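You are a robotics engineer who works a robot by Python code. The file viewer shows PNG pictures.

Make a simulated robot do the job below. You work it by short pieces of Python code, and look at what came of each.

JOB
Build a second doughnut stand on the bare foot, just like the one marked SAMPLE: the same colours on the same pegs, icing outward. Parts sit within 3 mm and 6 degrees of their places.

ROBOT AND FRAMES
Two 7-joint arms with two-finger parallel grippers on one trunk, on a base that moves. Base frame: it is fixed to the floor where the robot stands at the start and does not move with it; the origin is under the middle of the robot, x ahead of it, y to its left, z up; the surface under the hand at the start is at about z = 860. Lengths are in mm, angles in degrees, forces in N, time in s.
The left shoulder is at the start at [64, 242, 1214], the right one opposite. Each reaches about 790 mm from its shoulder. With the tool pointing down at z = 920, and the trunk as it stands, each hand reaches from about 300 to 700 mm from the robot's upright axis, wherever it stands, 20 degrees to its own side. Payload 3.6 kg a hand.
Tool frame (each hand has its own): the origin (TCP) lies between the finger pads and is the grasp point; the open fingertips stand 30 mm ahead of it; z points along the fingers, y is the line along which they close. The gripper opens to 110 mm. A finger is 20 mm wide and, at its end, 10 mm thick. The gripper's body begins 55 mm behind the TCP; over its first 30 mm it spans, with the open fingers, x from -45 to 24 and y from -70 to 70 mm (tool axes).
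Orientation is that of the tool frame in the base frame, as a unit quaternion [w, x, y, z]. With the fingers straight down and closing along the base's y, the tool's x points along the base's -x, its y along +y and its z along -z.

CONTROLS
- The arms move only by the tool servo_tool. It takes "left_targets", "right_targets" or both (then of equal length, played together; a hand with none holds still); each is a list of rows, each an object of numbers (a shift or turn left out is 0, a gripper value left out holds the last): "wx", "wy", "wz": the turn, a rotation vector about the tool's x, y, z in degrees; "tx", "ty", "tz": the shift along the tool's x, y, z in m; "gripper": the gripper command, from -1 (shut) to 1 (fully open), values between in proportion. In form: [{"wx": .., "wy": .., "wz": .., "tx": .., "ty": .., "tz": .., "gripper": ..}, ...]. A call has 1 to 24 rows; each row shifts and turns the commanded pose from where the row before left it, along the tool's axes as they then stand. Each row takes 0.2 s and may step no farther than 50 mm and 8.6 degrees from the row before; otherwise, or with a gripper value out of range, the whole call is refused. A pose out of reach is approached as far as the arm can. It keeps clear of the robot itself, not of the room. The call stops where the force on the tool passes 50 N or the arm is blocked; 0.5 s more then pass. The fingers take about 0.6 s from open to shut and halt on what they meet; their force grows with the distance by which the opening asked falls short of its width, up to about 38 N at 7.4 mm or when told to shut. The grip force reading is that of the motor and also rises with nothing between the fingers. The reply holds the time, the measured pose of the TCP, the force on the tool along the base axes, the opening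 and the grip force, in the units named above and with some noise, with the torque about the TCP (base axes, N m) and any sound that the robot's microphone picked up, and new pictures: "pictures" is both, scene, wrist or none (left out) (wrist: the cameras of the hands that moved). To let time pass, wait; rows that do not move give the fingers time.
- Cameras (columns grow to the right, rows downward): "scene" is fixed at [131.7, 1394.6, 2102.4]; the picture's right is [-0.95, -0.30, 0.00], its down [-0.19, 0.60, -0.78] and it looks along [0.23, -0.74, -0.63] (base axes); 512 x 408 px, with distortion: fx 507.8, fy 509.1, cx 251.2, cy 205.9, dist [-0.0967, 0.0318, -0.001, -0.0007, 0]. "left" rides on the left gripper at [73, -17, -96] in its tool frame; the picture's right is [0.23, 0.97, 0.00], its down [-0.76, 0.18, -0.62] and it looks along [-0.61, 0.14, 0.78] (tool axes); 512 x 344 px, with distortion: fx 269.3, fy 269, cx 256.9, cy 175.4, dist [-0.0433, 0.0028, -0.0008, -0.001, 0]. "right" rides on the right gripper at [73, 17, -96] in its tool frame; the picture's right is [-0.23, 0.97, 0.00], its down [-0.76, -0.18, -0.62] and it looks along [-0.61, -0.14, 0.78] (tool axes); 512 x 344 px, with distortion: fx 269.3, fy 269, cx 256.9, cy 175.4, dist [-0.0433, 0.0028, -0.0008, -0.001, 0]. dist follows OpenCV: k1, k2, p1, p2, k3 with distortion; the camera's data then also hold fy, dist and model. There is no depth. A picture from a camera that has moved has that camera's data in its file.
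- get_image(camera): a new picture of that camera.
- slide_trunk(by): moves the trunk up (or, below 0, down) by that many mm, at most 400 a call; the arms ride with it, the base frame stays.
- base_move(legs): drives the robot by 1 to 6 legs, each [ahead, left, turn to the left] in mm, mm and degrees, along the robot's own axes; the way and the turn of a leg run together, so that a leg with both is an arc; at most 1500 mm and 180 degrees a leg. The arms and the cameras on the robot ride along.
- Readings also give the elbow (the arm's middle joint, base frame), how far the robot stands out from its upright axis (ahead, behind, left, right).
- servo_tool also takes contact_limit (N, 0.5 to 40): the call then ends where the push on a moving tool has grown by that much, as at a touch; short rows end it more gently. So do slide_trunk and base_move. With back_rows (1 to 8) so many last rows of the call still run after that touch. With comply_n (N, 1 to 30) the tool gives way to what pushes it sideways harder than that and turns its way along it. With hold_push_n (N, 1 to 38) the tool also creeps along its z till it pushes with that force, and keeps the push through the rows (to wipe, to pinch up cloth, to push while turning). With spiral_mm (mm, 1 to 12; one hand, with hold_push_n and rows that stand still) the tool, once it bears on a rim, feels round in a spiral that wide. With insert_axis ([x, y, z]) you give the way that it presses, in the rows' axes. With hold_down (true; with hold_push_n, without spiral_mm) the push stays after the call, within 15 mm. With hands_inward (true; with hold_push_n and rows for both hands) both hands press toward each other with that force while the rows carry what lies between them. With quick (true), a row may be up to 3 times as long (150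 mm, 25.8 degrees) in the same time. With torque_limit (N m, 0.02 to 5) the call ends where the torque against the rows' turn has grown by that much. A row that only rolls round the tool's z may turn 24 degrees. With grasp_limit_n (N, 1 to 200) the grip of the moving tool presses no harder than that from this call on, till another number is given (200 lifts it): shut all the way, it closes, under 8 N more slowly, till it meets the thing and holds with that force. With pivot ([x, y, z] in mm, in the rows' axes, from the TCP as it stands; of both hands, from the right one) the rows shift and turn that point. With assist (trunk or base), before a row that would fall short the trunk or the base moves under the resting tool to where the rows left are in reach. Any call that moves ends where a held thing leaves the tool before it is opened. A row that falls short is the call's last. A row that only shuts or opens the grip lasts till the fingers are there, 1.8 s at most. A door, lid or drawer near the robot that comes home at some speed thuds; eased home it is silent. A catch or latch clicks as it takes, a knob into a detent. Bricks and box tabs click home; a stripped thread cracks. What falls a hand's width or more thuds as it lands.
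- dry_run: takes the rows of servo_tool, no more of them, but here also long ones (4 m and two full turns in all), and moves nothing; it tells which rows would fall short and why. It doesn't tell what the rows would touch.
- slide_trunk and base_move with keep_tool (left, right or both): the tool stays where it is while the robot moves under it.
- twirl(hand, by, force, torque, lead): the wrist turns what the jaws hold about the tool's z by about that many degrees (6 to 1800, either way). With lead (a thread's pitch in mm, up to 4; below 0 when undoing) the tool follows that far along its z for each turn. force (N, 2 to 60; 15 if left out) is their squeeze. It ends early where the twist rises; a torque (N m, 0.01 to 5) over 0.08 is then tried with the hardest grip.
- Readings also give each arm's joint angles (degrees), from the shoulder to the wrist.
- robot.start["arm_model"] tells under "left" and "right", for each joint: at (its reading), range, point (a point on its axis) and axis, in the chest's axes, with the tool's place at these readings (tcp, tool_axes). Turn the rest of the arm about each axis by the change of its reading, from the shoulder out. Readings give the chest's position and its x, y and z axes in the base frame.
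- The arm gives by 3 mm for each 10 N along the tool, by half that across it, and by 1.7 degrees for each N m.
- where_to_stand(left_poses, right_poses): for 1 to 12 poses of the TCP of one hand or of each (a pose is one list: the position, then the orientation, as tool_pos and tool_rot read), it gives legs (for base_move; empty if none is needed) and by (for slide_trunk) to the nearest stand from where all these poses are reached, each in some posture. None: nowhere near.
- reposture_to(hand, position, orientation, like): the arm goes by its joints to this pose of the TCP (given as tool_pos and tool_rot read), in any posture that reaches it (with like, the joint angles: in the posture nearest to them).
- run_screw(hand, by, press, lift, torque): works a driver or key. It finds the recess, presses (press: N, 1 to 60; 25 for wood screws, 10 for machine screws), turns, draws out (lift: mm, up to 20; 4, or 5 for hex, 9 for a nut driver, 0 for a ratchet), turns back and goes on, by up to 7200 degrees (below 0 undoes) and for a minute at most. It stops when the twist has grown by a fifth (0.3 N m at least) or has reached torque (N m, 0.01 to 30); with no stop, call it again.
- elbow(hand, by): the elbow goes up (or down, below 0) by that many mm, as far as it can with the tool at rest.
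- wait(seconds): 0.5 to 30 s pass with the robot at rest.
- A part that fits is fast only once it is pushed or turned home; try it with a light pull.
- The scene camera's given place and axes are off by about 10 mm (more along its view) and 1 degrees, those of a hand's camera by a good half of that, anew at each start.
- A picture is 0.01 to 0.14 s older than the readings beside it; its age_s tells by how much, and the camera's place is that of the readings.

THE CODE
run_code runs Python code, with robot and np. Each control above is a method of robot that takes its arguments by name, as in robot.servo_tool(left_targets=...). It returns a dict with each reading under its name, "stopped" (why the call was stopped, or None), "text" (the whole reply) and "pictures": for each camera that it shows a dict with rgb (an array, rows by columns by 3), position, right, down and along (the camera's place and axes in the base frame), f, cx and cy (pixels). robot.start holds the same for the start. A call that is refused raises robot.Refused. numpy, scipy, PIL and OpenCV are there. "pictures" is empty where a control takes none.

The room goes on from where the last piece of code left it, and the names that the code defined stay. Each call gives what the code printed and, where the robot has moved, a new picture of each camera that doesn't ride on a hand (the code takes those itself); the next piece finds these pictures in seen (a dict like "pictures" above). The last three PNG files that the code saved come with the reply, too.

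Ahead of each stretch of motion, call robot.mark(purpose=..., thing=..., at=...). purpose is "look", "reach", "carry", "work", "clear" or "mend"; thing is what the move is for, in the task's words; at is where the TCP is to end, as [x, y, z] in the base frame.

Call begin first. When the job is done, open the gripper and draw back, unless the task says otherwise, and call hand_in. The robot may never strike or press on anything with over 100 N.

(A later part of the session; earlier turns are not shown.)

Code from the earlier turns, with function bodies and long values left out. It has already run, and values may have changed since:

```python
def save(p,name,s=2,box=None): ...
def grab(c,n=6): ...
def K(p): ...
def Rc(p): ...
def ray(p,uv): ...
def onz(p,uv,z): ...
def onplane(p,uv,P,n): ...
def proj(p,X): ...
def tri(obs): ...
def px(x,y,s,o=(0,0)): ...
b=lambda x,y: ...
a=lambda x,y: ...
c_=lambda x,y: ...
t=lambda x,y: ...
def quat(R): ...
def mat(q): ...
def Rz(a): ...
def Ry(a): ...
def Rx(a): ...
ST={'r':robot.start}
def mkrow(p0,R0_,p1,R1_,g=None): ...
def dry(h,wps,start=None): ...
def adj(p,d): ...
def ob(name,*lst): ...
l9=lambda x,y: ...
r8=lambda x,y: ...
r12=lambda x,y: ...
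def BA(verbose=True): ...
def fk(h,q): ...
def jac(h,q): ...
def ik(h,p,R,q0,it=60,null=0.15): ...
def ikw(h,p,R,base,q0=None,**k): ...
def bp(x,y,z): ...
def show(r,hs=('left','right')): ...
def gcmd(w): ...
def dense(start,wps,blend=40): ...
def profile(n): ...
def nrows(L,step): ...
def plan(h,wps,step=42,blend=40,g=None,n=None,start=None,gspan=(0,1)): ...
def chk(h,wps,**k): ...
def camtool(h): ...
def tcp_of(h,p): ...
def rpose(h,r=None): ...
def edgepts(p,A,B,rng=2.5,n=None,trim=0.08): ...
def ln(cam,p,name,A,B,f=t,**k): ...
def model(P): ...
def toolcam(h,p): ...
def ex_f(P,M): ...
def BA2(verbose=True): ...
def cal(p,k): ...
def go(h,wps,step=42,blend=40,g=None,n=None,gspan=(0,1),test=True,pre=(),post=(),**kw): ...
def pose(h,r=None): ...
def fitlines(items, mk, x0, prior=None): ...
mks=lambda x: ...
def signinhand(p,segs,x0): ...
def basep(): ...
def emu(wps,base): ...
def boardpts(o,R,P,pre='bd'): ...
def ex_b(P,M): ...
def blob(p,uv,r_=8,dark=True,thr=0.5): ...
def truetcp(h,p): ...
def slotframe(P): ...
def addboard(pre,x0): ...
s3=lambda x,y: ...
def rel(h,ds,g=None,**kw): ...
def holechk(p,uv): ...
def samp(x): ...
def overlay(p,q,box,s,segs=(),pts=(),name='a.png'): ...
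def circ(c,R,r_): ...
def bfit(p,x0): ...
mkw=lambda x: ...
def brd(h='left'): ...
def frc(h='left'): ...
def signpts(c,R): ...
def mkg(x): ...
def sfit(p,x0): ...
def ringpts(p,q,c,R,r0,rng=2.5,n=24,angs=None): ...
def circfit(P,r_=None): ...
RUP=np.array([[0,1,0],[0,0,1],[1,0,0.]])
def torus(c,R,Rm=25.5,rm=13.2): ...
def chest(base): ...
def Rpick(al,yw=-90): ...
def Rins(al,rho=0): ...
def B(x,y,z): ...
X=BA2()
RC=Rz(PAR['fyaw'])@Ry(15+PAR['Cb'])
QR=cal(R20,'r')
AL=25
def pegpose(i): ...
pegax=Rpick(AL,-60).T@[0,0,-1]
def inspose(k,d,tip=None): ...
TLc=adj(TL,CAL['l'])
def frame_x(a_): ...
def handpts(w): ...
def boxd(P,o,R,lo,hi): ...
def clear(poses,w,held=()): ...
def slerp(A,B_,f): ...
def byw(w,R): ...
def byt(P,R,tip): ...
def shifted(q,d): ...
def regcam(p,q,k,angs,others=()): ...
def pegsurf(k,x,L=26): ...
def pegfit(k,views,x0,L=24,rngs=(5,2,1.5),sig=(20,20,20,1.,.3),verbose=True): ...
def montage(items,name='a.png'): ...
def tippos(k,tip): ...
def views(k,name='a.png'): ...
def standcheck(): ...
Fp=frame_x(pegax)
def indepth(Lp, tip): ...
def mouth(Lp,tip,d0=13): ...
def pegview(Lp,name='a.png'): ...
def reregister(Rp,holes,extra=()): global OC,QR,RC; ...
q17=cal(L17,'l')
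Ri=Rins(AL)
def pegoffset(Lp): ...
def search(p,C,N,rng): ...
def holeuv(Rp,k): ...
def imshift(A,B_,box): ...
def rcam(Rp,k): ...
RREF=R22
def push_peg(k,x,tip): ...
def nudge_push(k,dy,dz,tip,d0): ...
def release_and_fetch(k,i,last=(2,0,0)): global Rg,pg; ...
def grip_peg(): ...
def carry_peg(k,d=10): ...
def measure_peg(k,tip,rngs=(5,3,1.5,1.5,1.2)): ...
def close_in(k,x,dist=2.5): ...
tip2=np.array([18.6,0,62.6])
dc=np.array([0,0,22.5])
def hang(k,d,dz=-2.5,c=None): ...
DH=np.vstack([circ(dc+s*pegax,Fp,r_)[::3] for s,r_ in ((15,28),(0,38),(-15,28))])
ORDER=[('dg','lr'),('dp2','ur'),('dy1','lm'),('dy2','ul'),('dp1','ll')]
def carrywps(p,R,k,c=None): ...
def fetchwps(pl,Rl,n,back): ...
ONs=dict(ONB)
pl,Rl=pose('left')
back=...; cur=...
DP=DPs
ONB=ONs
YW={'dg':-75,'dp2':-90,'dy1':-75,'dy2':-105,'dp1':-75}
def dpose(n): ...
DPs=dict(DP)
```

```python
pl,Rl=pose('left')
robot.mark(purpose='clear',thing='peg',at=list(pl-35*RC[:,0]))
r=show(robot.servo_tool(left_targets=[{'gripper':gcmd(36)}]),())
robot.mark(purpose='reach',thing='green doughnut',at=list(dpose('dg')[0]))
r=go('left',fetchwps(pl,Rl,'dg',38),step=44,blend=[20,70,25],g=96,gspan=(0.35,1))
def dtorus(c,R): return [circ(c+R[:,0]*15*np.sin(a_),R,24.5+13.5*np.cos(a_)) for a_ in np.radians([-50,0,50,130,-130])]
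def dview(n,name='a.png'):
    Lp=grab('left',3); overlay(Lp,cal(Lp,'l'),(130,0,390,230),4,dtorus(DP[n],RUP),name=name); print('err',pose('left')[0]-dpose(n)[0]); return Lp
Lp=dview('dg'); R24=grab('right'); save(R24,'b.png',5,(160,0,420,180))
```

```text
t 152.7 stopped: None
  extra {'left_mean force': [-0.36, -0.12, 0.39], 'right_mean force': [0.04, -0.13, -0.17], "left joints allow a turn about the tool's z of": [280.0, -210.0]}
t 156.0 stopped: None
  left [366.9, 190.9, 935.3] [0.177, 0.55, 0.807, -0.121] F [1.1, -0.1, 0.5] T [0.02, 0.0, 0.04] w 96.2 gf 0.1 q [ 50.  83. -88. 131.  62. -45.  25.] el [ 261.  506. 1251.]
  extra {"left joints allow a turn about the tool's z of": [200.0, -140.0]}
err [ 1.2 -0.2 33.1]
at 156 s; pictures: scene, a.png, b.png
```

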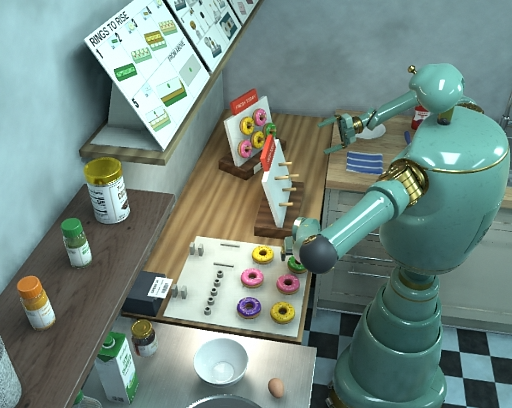

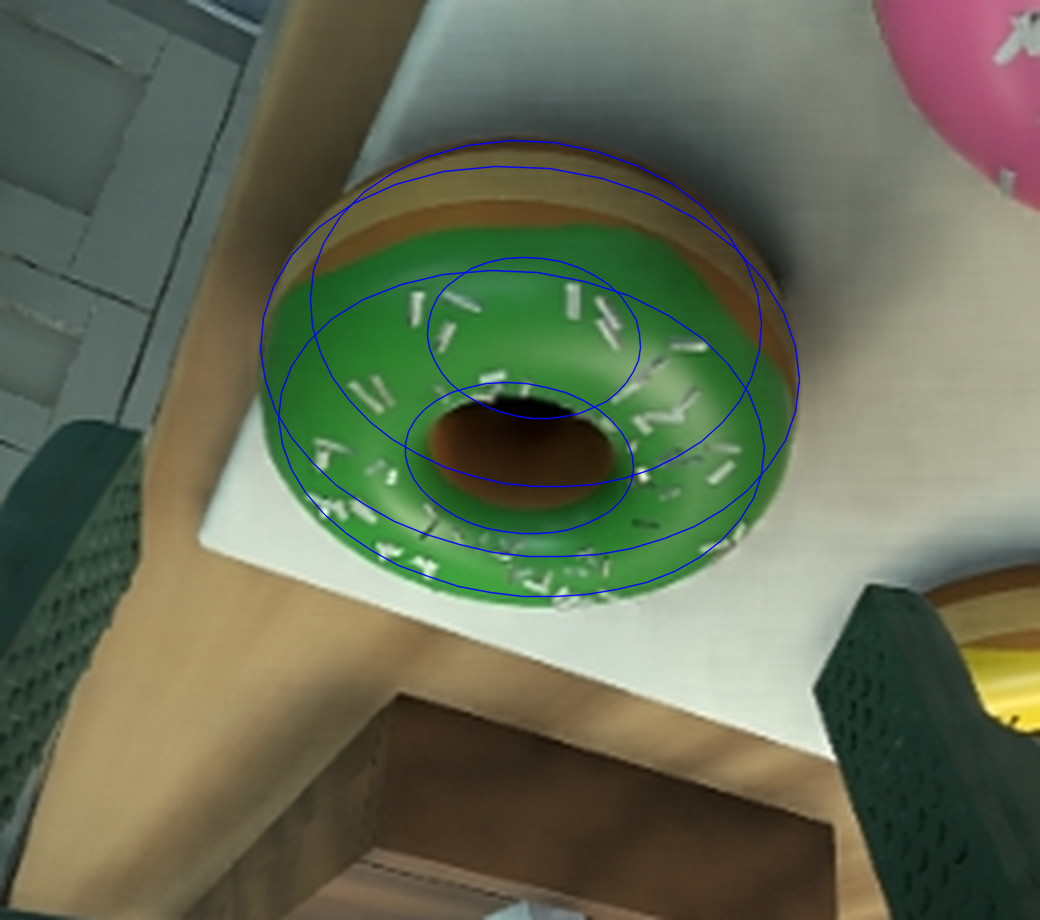

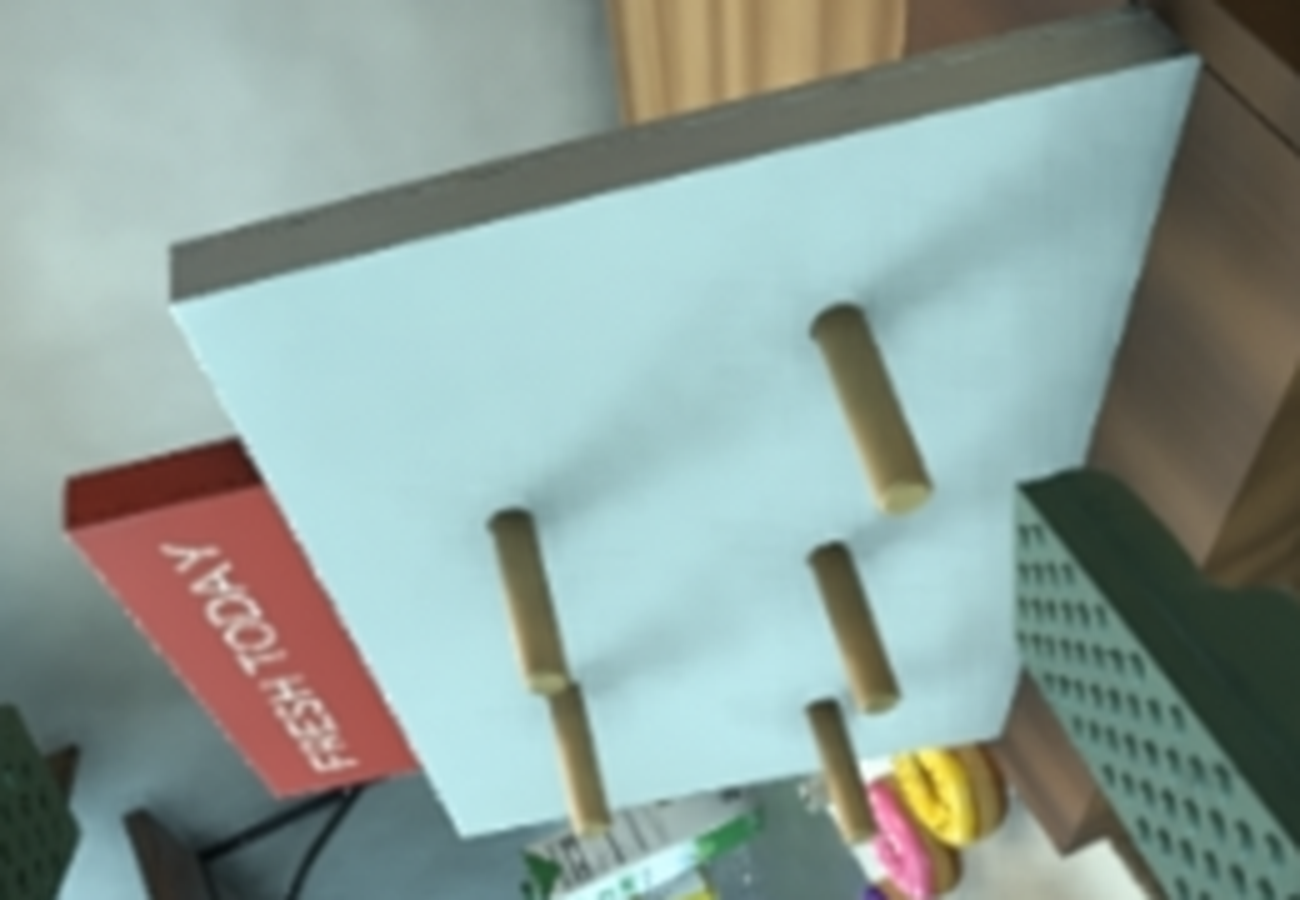

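```python
for k,uv in zip(['lr','lm','ll','ur','ul'],[(908,497),(881,702),(856,834),(547,682),(593,829)]):
    qr,sh=rcam(R24,'lm'); u=px(*uv,5,(160,0)); print(k,RC.T@(onplane(qr,u,X['C'+k],RC[:,1])-X['C'+k]))
print('lr stereo',RC.T@(tri([(qr,px(908,497,5,(160,0))),(q17,px(496,280,2))])[0]-X['Clr']))
def grip_ring(n):
    p,R=dpose(n); r=go('left',[(p+[0,0,0.7],R)],n=3)
    print('err',pose('left')[0]-p)
    r=show(robot.servo_tool(left_targets=[{'gripper':-1}],grasp_limit_n=7),('left',))
    Lp=grab('left',3); overlay(Lp,TLc,(100,40,420,260),3,dtorus(dc,Fp),name='c.png')
    assert 68<r['left_gripper_width']<82
grip_ring('dg')
```

```text
lr [-51.3  -0.   -3.2]
lm [-49.8   0.   -3.2]
ll [-48.4   0.   -0.7]
ur [-50.3  -0.   -3.5]
ul [-49.8   0.   -3. ]
lr stereo [-51.4  -0.1  -2.4]
t 157.0 stopped: None
  left [365.5, 192.0, 901.8] [0.18, 0.549, 0.806, -0.124] F [0.3, -0.6, -0.1] T [0.0, 0.03, 0.02] w 96.2 gf 0.1 q [ 46.  80. -89. 126.  55. -40.  26.] el [ 266.  500. 1237.]
  extra {"left joints allow a turn about the tool's z of": [210.0, -150.0]}
err [-0.3  1.4 -0. ]
t 158.9 stopped: None
  left [365.5, 191.9, 901.7] [0.18, 0.549, 0.807, -0.124] F [0.5, -0.4, 1.2] T [-0.04, 0.0, -0.03] w 75.5 gf 4.2 q [ 46.  80. -89. 126.  55. -40.  26.] el [ 266.  500. 1237.]
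  extra {'left_mean force': [0.01, 0.13, 0.28], 'right_mean force': [0.04, 0.09, -0.18], "left joints allow a turn about the tool's z of": [210.0, -150.0]}
at 159 s; pictures: scene, c.png
```

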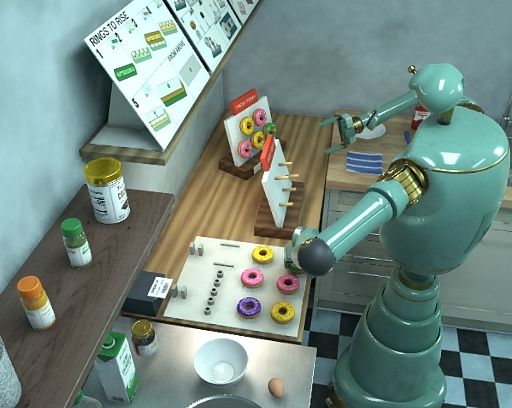

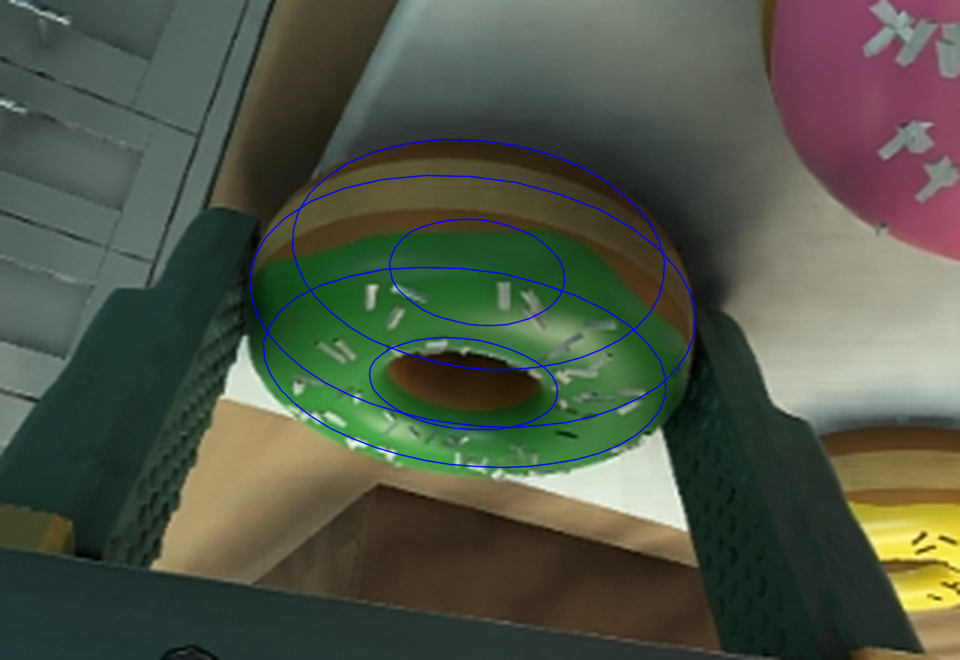

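```python
CN={'dg':'green doughnut','dp1':'pink doughnut','dp2':'pink doughnut','dy1':'yellow doughnut','dy2':'yellow doughnut'}
def ringview(k,name='a.png'):
    Lp=grab('left',3);Rp=grab('right',3); p,R=pose('left'); c=p+R@dc; print('  ring centre rel hole',RC.T@(c-X['C'+k]),'F',RC.T@np.array(ST['r'].get('left_mean force',ST['r']['left_wrist_force'])))
    e=X['C'+k]+RC@[-50,0,-3]; segs=dtorus(c,R@Fp)+[circ(e,RC,6)]
    montage([(Lp,cal(Lp,'l'),c+10*RC[:,0],100,4,segs),(Rp,rcam(Rp,'lm')[0],c+10*RC[:,0],57,7,segs)],name); return RC.T@(c-X['C'+k])
def carry_ring(n,k):
    p,R=pose('left'); DP.pop(n); robot.mark(purpose='carry',thing=CN[n],at=list(hang(k,0,-5)[0]))
    v2=byt(B(-88,165,88),slerp(R,Ri,.9),dc)
    if n in ('dp2','dy2'): w=[(p+[0,0,48],R),byt([425,230,950],slerp(R,Ri,.55),dc),v2,hang(k,72),hang(k,60)]; bl=[22,90,60,8]
    else: w=[(p+[0,0,55],R),v2,hang(k,74),hang(k,60)]; bl=[25,70,10]
    print(clear(plan('left',w,step=40,blend=bl)[1][1:-1],76,[DH]))
    r=go('left',w,step=40,blend=bl); return ringview(k)
v=carry_ring('dg','lr')
```

```text
{'pegll': (22, 11), 'peglm': (22, 14), 'peglr': (23, 16)}
t 163.4 stopped: None
  left [421.5, -187.1, 991.9] [0.515, 0.614, 0.501, 0.327] F [-0.7, 0.8, -0.1] T [0.0, 0.01, 0.0] w 75.5 gf 5.1 q [  53.    5.  -92.   89.    8. -108.   47.] el [ 321.  148. 1089.]
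  extra {"left joints allow a turn about the tool's z of": [270.0, -160.0]}
  ring centre rel hole [-73.7  -1.6  -1.7] F [-0.5  0.9 -0.3]
at 163 s; pictures: scene, a.png
```

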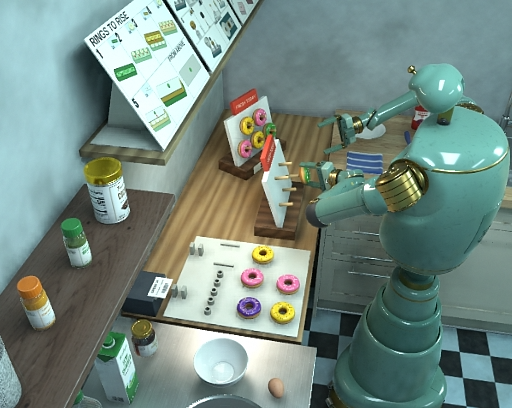

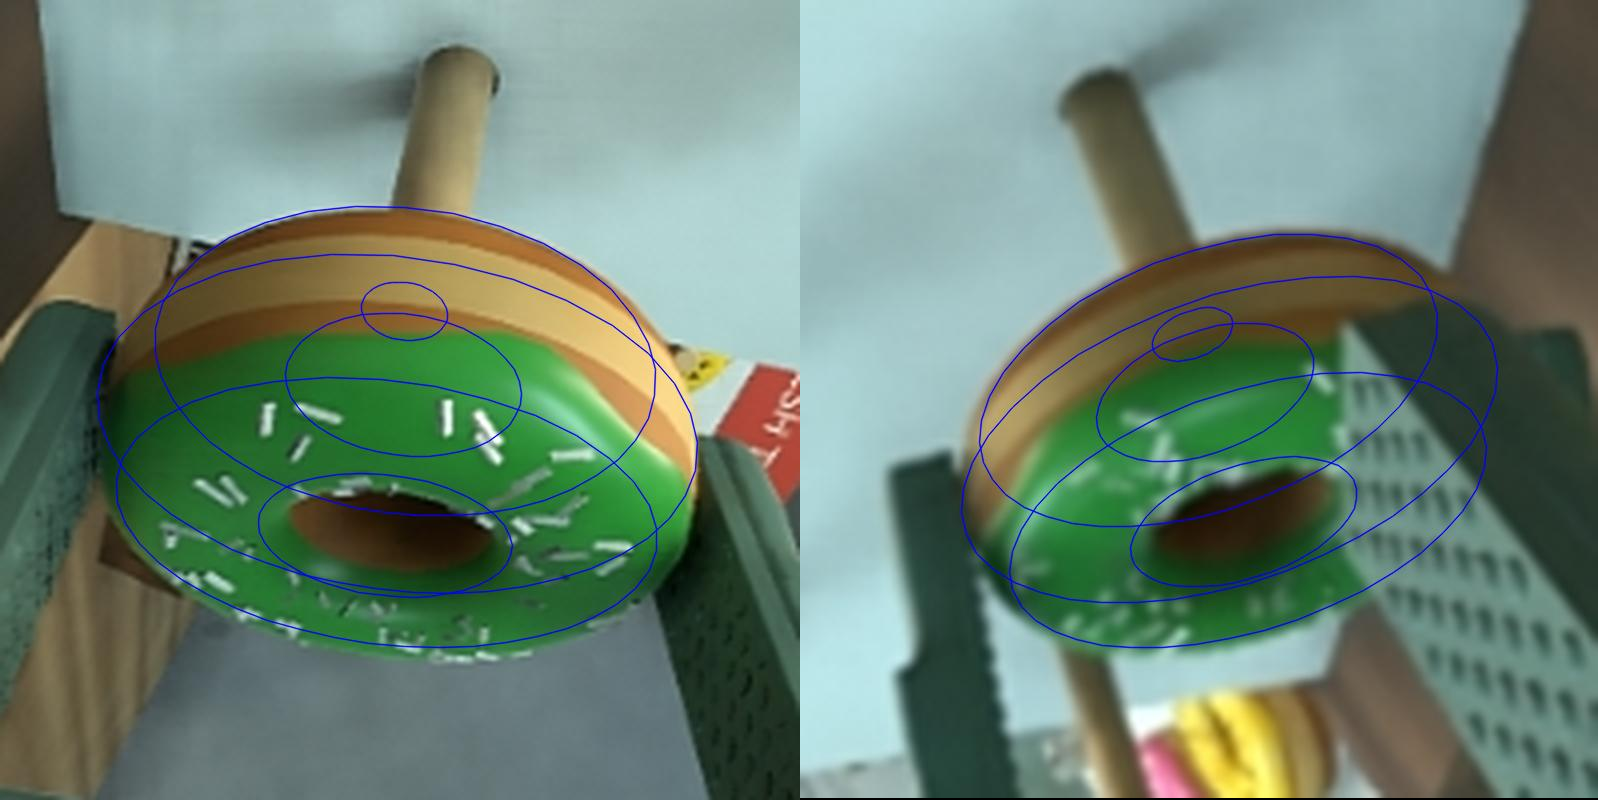

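```python
def slide_on(k,v,xe=-13):
    L_=xe-v[0]; ds=[RC@[5,-v[1]/2,(-3-v[2])/2]]*2+[RC@[(L_-18)/8,0,-0.12]]*8+[RC@[8/3,0,-0.35]]*3
    r=rel('left',ds,contact_limit=4); return ringview(k)
v=slide_on('lr',v)
```

```text
t 166.5 stopped: None
  left [477.9, -177.8, 971.6] [0.516, 0.616, 0.5, 0.324] F [-2.6, -0.4, 0.4] T [-0.03, 0.06, -0.04] w 75.5 gf 4.4 q [ 57.   8. -95.  81.   7. -96.  48.] el [ 338.  155. 1108.]
  extra {"left joints allow a turn about the tool's z of": [260.0, -170.0]}
  ring centre rel hole [-14.   1.  -6.] F [-2.6 -0.1 -0.3]
at 167 s; pictures: scene, a.png
```

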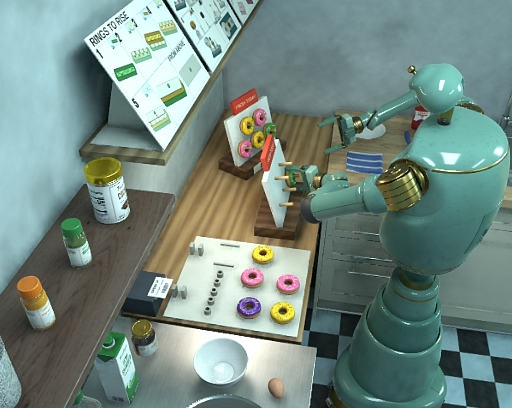

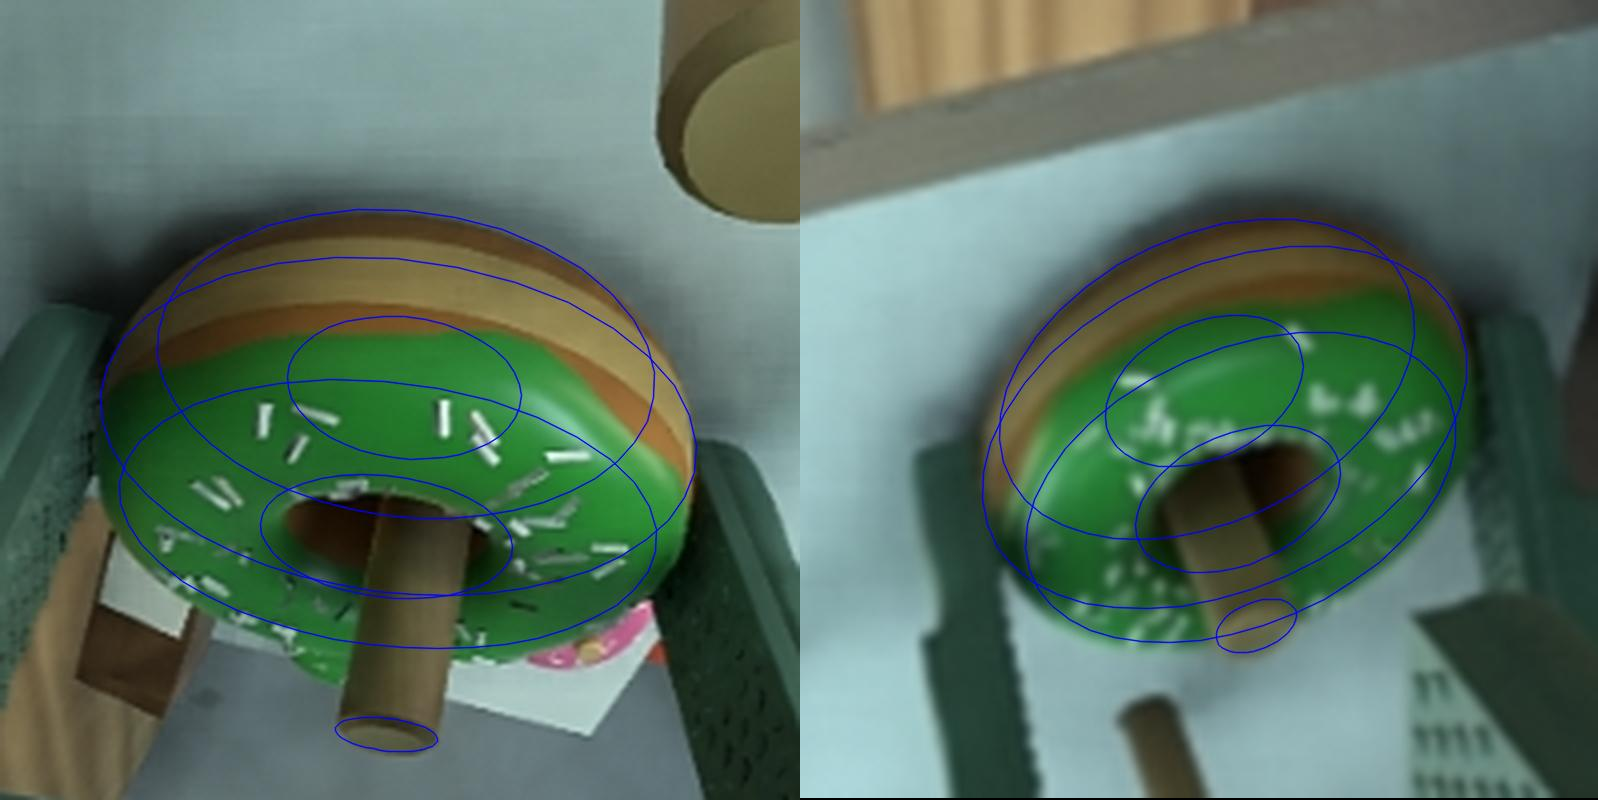

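```python
def release_ring(nprev,k):
    pl,Rl=pose('left'); ONB[k]=True
    robot.mark(purpose='clear',thing=CN[nprev],at=list(pl-62*RC[:,0]))
    r=show(robot.servo_tool(left_targets=[{'gripper':gcmd(86)}]),('left',))
def fetch_ring(n):
    pl,Rl=pose('left'); p,R=dpose(n); robot.mark(purpose='reach',thing=CN[n],at=list(p))
    v2=byt(B(-78,170,90),slerp(R,Ri,.88),dc)
    if n in ('dp2','dy2'): w=[(pl-64*RC[:,0],Rl),v2,byt([425,235,955],slerp(R,Ri,.52),dc),(p+[0,0,58],R),(p+[0,0,32],R)]; bl=[20,60,90,13]
    else: w=[(pl-64*RC[:,0],Rl),v2,(p+[0,0,65],R),(p+[0,0,32],R)]; bl=[20,70,25]
    print(clear(plan('left',w,step=44,blend=bl)[1][1:],94))
    r=go('left',w,step=44,blend=bl,g=94,gspan=(0.5,1))
    dview(n); Rp=grab('right'); save(Rp,'b.png',5,(160,0,420,180)); return Rp
release_ring('dg','lr'); R25=fetch_ring('dp2')
```

```text
t 167.2 stopped: None
  left [477.4, -178.0, 970.7] [0.516, 0.616, 0.5, 0.324] F [0.9, 0.3, 0.0] T [-0.01, -0.02, 0.01] w 86.5 gf 0.1 q [ 57.   8. -95.  81.   7. -96.  48.] el [ 338.  155. 1108.]
  extra {'left_mean force': [-0.5, -0.37, 0.46], 'right_mean force': [-0.28, 0.15, 0.32], "left joints allow a turn about the tool's z of": [260.0, -170.0]}
{'foot': (16, 0), 'peglr': (34, 0), 'ringlr': (20, 0), 'pegur': (33, 1), 'pegul': (33, 3), 'dp2': (10, 17), 'dp1': (27, 17)}
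t 171.5 stopped: None
  left [378.4, 294.1, 933.1] [0.166, 0.648, 0.73, -0.141] F [0.7, 0.0, -0.1] T [0.04, 0.02, -0.01] w 94.2 gf 0.0 q [ 42.  96. -83. 119. 102. -33. -40.] el [ 223.  529. 1303.]
  extra {"left joints allow a turn about the tool's z of": [130.0, -210.0]}
err [-0.4 -0.5 30.4]
at 171 s; pictures: scene, a.png, b.png
```

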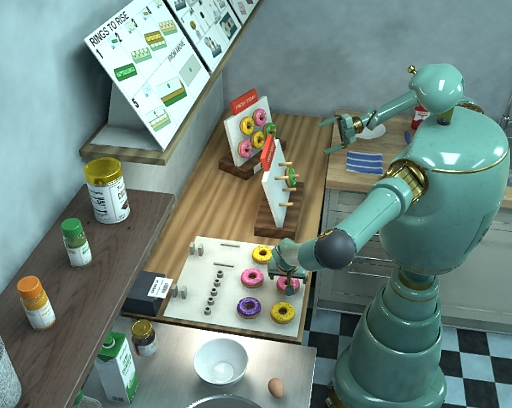

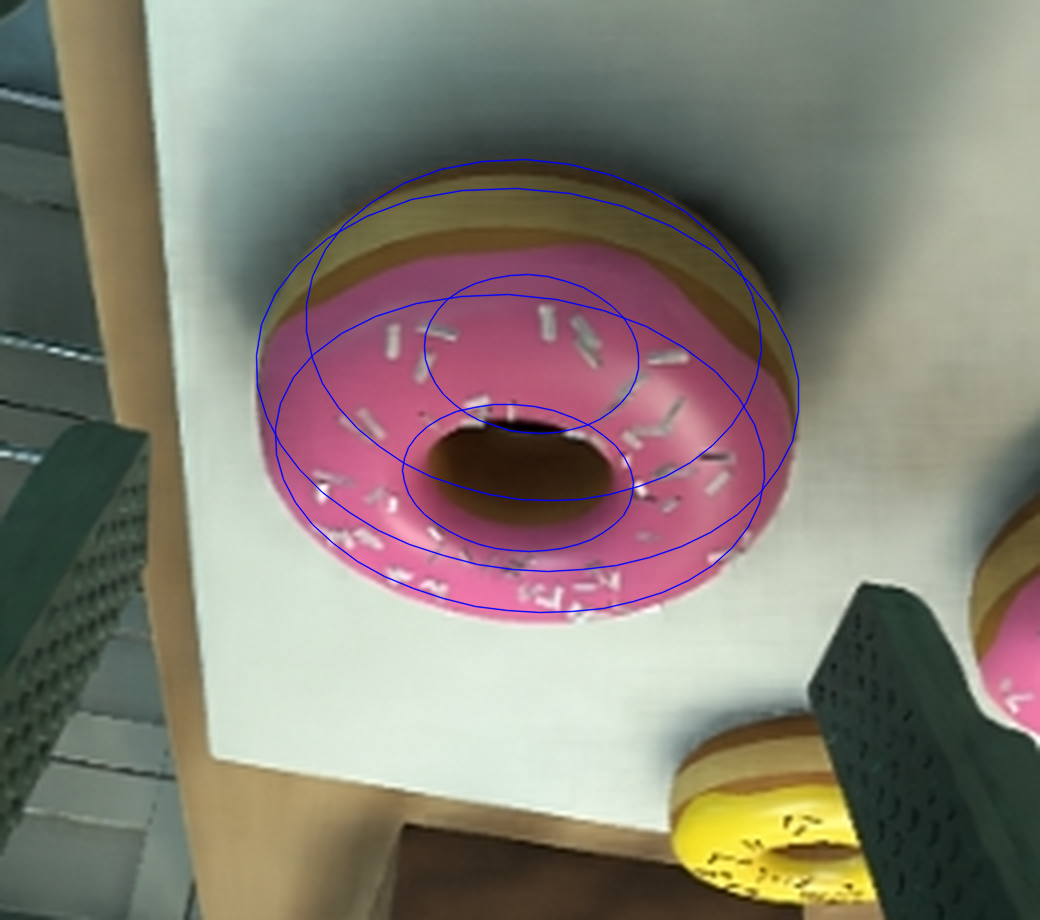

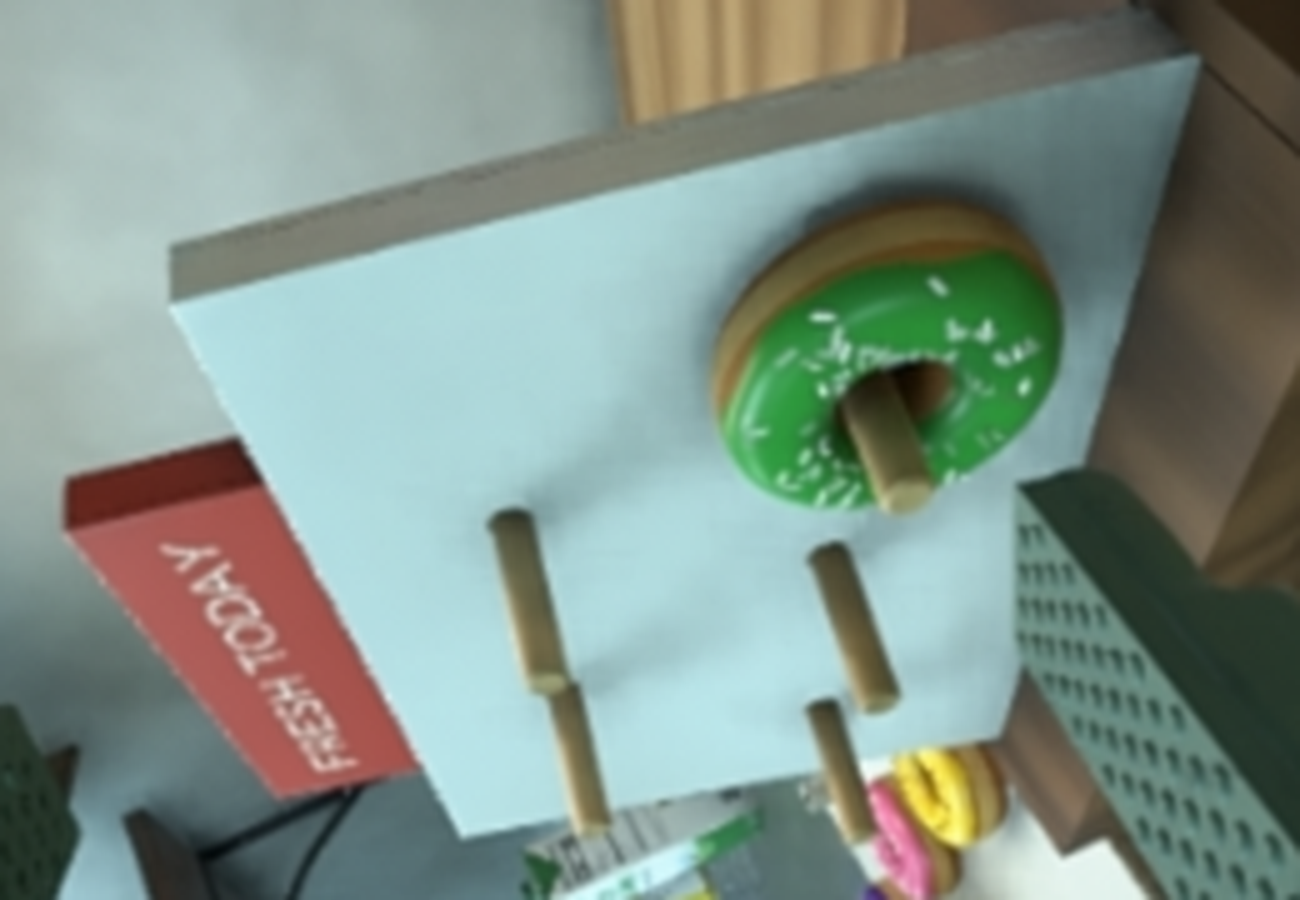

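```python
def rcam(Rp,k):
    sh=imshift(RREF,Rp,(180,60,225,150)); u=holeuv(RREF,k)+sh
    return shifted(QR,X['C'+k]-onplane(QR,u,X['C'+k],ray(QR,u)[1])),sh
grip_ring('dp2'); v=carry_ring('dp2','ur')
```

```text
t 172.4 stopped: None
  left [379.7, 294.6, 902.2] [0.162, 0.651, 0.727, -0.146] F [0.3, 0.5, -0.6] T [0.0, 0.0, -0.02] w 94.2 gf 0.1 q [ 40.  92. -85. 115. 102. -31. -44.] el [ 230.  524. 1282.]
  extra {"left joints allow a turn about the tool's z of": [120.0, -210.0]}
err [0.8 0.4 0.7]
t 173.9 stopped: None
  left [379.7, 294.8, 901.9] [0.161, 0.651, 0.727, -0.146] F [0.8, -0.3, 1.0] T [0.03, -0.07, 0.0] w 75.6 gf 8.2 q [ 40.  92. -84. 115. 102. -31. -44.] el [ 230.  524. 1282.]
  extra {'left_mean force': [0.07, -0.02, 0.0], 'right_mean force': [-0.07, -0.07, 0.23], "left joints allow a turn about the tool's z of": [120.0, -210.0]}
{'pegll': (22, 12), 'pegul': (22, 15), 'peglm': (31, 16), 'pegur': (21, 16)}
t 178.4 stopped: None
  left [436.9, -140.4, 1075.2] [0.515, 0.615, 0.501, 0.324] F [-0.6, 0.0, -0.5] T [0.0, 0.01, 0.0] w 75.7 gf 8.0 q [  56.   15.  -85.  109.   18. -117.   41.] el [ 351.  196. 1108.]
  extra {"left joints allow a turn about the tool's z of": [270.0, -180.0]}
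  ring centre rel hole [-77.   -1.   -2.3] F [-0.4  0.1 -0.6]
at 178 s; pictures: scene, c.png, a.png
```

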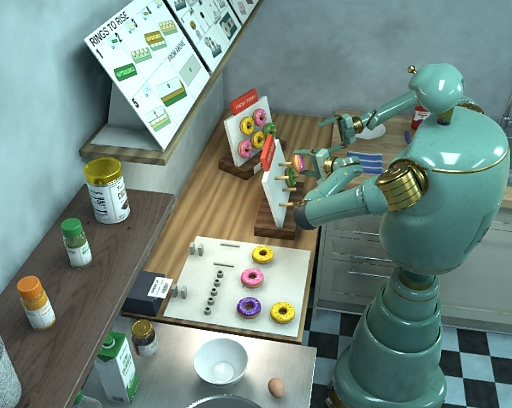

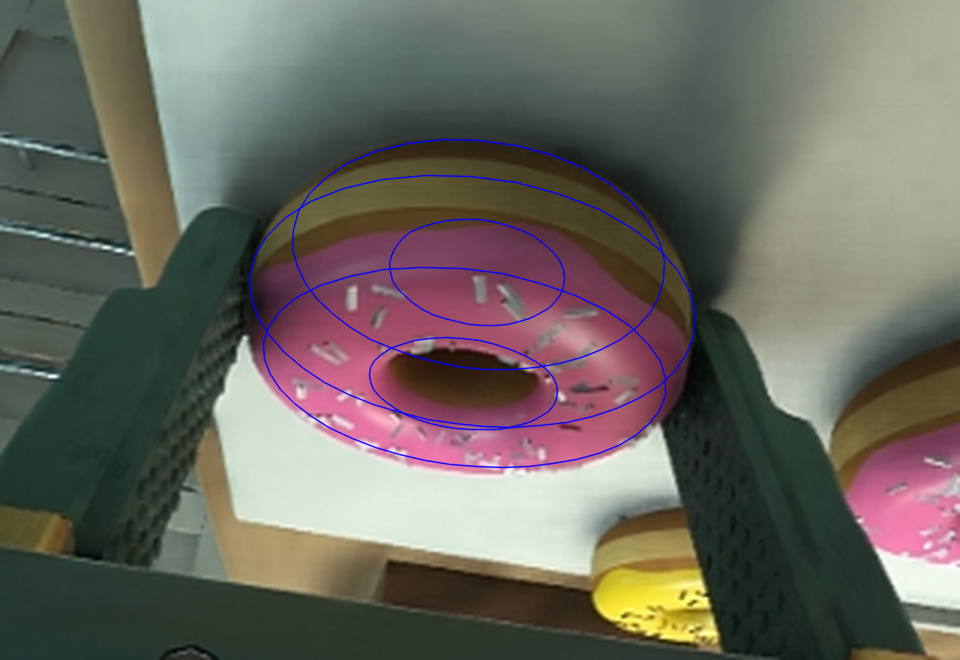

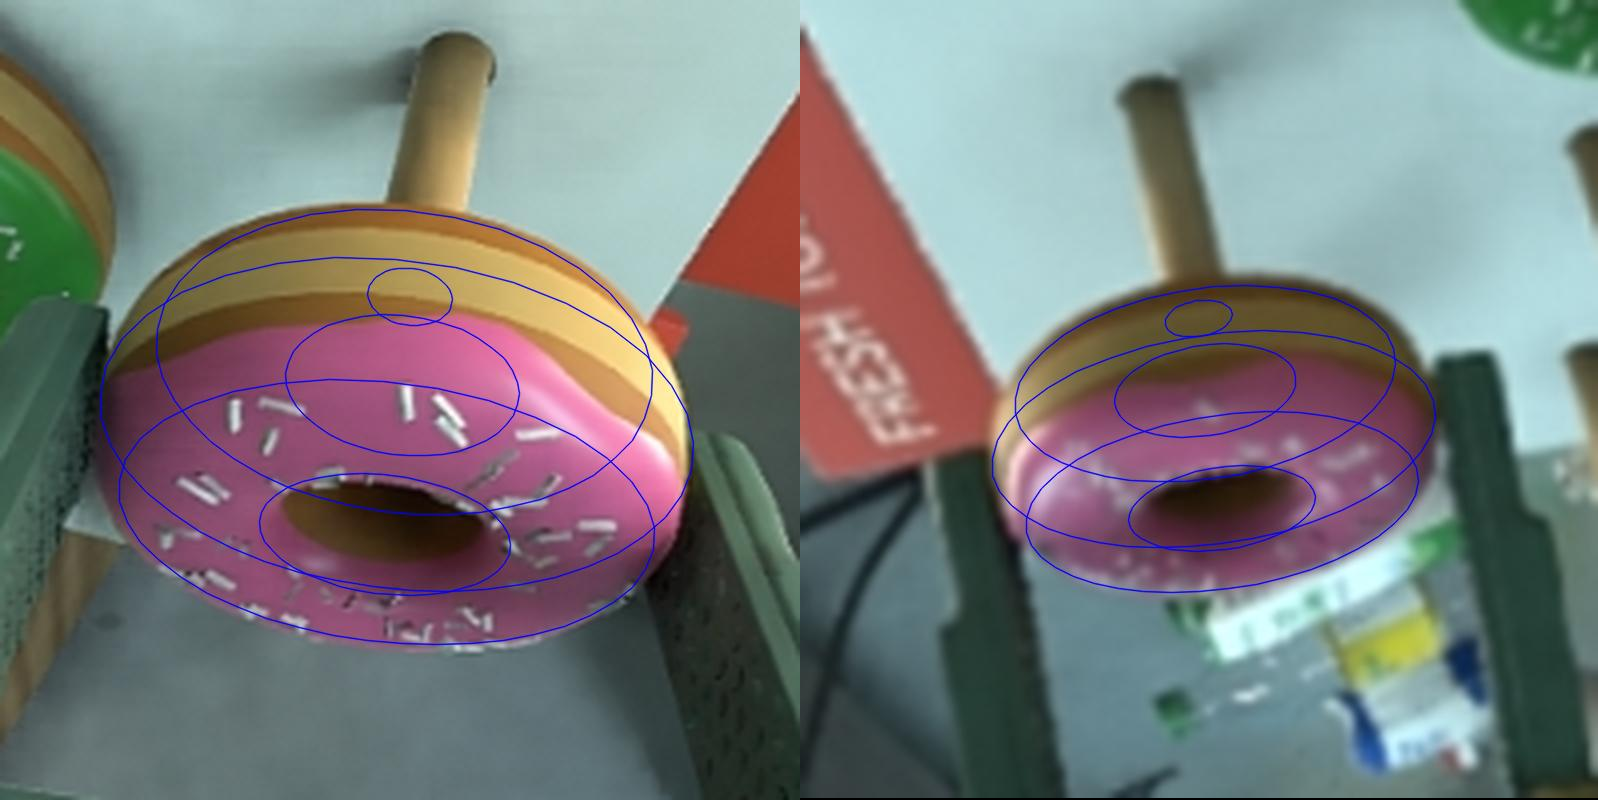

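```python
v=slide_on('ur',v+[1,0.5,0])
```

```text
t 181.6 stopped: None
  left [494.9, -131.8, 1053.9] [0.516, 0.616, 0.5, 0.322] F [-3.9, -0.7, -0.2] T [0.0, -0.01, -0.08] w 75.7 gf 8.2 q [  62.   20.  -89.  101.   15. -102.   41.] el [ 372.  211. 1135.]
  extra {"left joints allow a turn about the tool's z of": [260.0, -190.0]}
  ring centre rel hole [-14.8  -0.7  -5.3] F [-3.7 -0.2 -1.3]
at 182 s; pictures: scene, a.png
```

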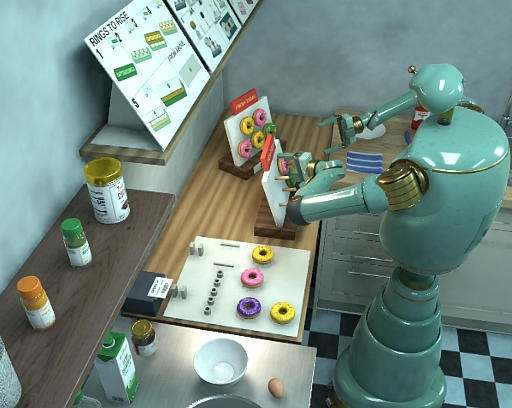

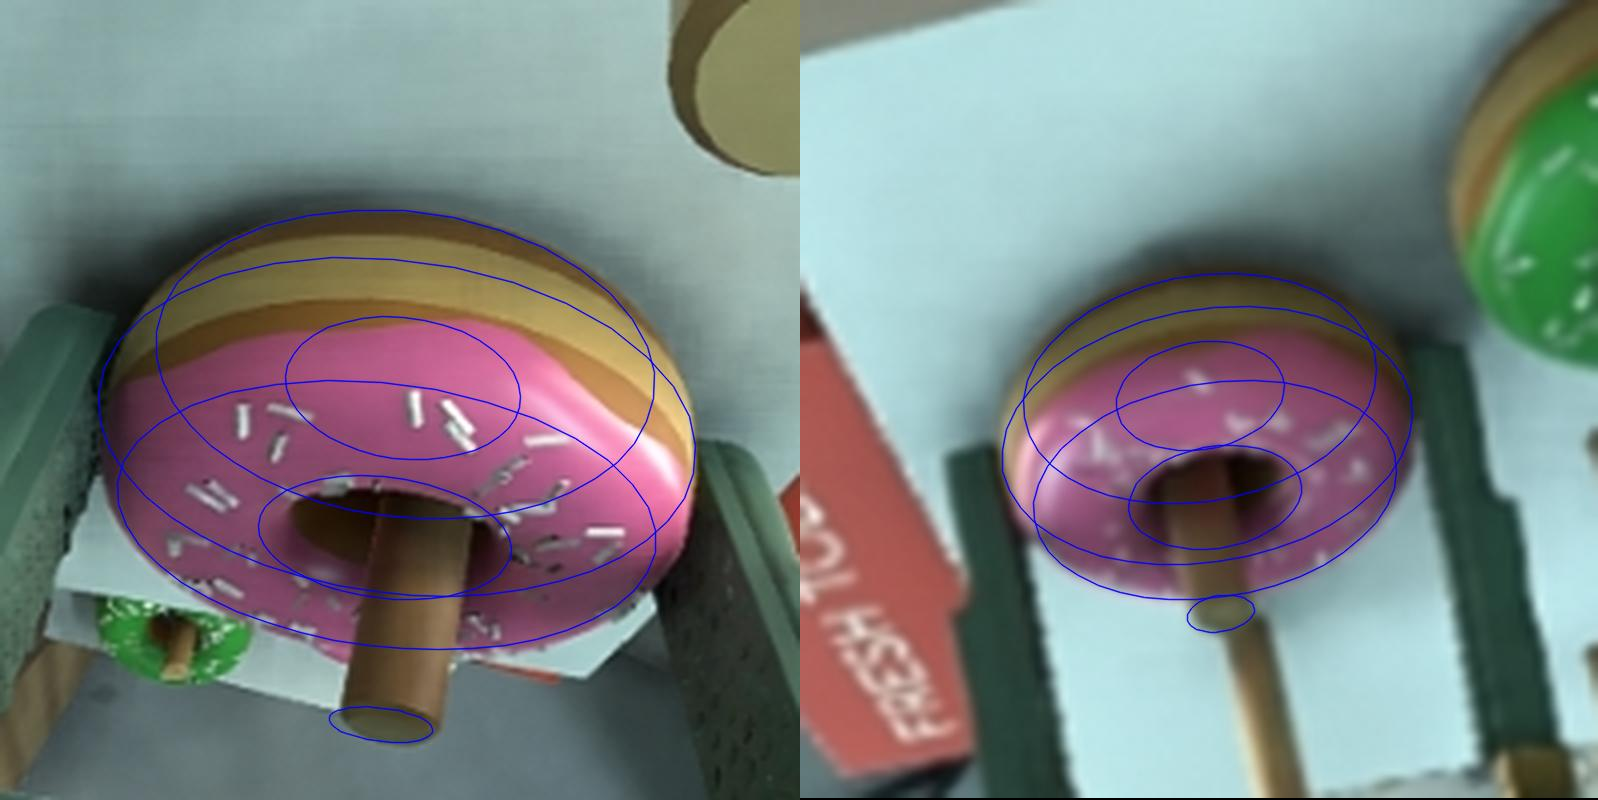

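```python
release_ring('dp2','ur'); R26=fetch_ring('dy1')
```

```text
t 182.2 stopped: None
  left [496.4, -132.6, 1054.8] [0.515, 0.613, 0.503, 0.325] F [-0.1, 0.7, 0.6] T [-0.02, -0.01, 0.0] w 85.3 gf 0.0 q [  62.   19.  -88.  101.   15. -103.   41.] el [ 369.  211. 1135.]
  extra {'left_mean force': [-1.31, 0.07, 0.0], 'right_mean force': [0.21, 0.05, -0.08], "left joints allow a turn about the tool's z of": [260.0, -190.0]}
{'peglr': (32, 0), 'ringlr': (27, 0), 'ringur': (20, 0), 'pegur': (35, 1), 'peglm': (20, 1), 'pegul': (19, 3), 'pegll': (27, 3), 'foot': (32, 6), 'dy1': (10, 16)}
t 186.2 stopped: None
  left [494.7, 184.6, 933.0] [0.182, 0.55, 0.806, -0.121] F [-0.6, 0.2, 0.1] T [-0.01, 0.03, 0.02] w 93.5 gf 0.1 q [ 66.  73. -92. 106.  90. -46.  -1.] el [ 309.  465. 1237.]
  extra {"left joints allow a turn about the tool's z of": [170.0, -170.0]}
err [ 1.5 -2.2 30.5]
at 186 s; pictures: scene, a.png, b.png
```

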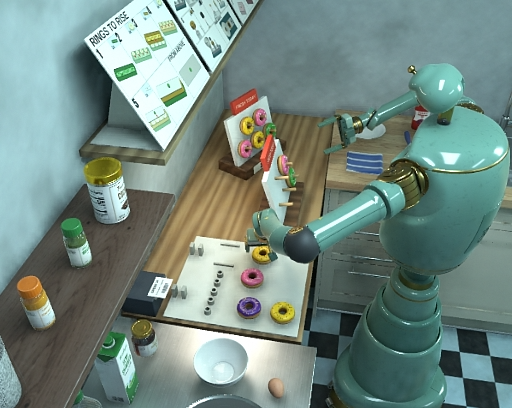

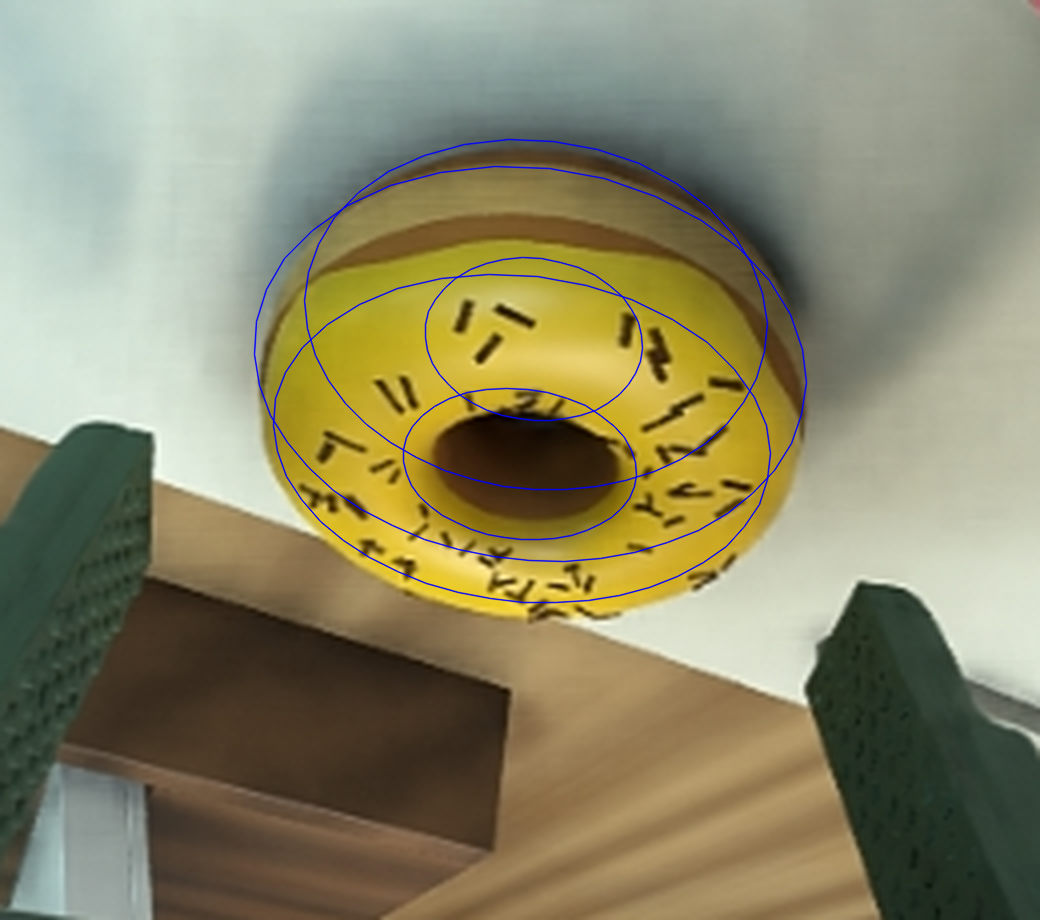

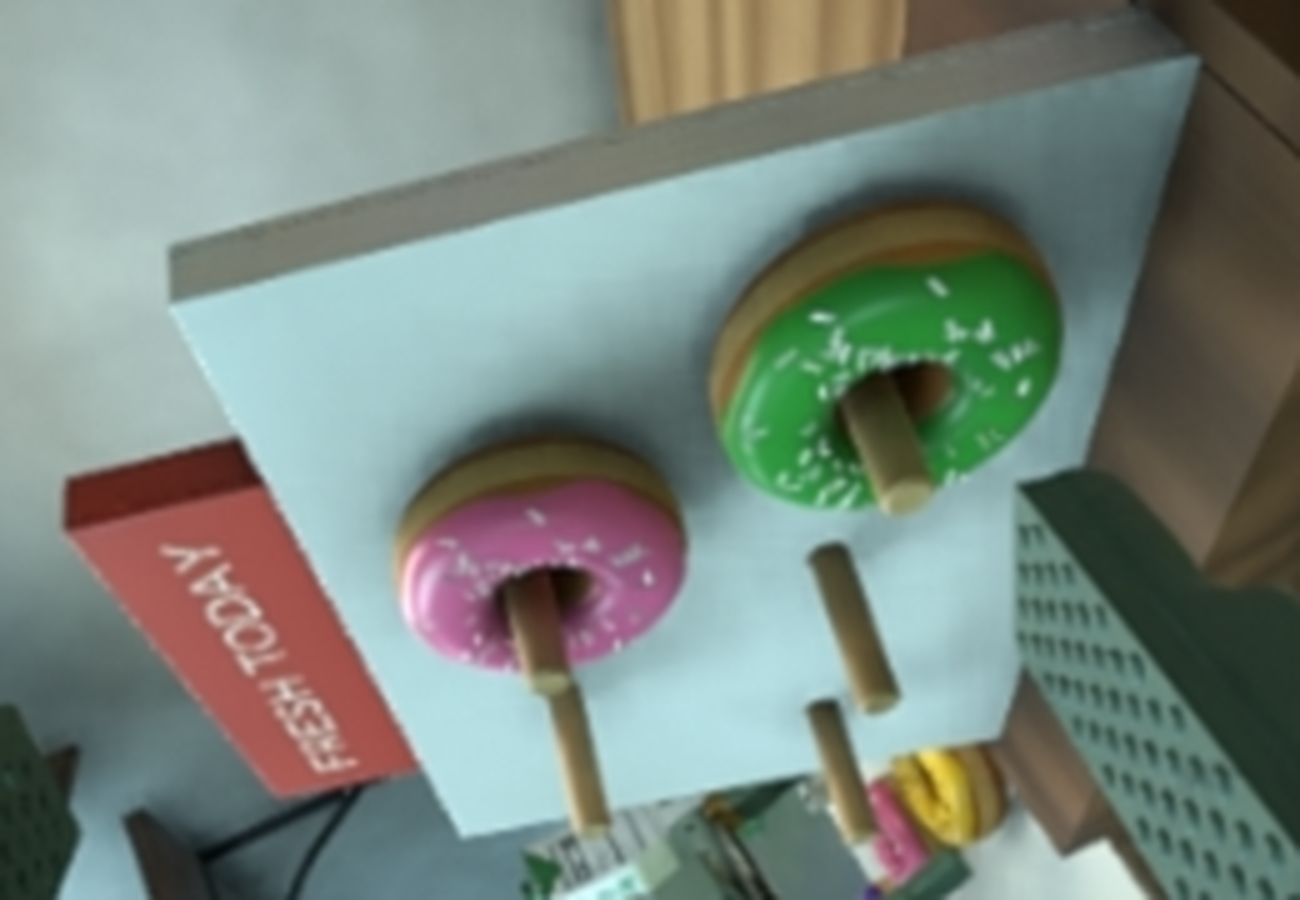

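```python
DPs['dy1']=DPs['dy1']+[0.8,-1.2,0]
grip_ring('dy1'); v=carry_ring('dy1','lm')
```

```text
t 187.2 stopped: None
  left [494.6, 187.3, 902.5] [0.176, 0.55, 0.808, -0.121] F [0.2, 0.0, 0.7] T [0.02, 0.01, 0.0] w 93.5 gf 0.1 q [ 63.  70. -93. 102.  89. -43.  -3.] el [ 314.  458. 1224.]
  extra {"left joints allow a turn about the tool's z of": [170.0, -170.0]}
err [0.6 2.1 0.6]
t 189.4 stopped: None
  left [494.9, 187.0, 902.5] [0.175, 0.549, 0.808, -0.121] F [-0.1, 0.8, 1.1] T [-0.02, 0.02, 0.0] w 73.2 gf 8.0 q [ 63.  70. -93. 101.  90. -43.  -3.] el [ 310.  457. 1225.]
  extra {'left_mean force': [-0.31, 0.0, 0.46], 'right_mean force': [0.01, -0.04, -0.11], "left joints allow a turn about the tool's z of": [170.0, -170.0]}
{'pegll': (21, 12), 'peglm': (23, 14)}
t 193.5 stopped: None
  left [410.4, -96.6, 993.7] [0.518, 0.612, 0.501, 0.326] F [0.2, 0.4, -0.9] T [0.03, 0.0, 0.01] w 73.2 gf 8.1 q [  49.   20.  -94.  109.    7. -115.   51.] el [ 328.  234. 1082.]
  extra {"left joints allow a turn about the tool's z of": [280.0, -180.0]}
  ring centre rel hole [-75.    0.1  -0.5] F [ 0.5  0.4 -0.8]
at 193 s; pictures: scene, c.png, a.png
```

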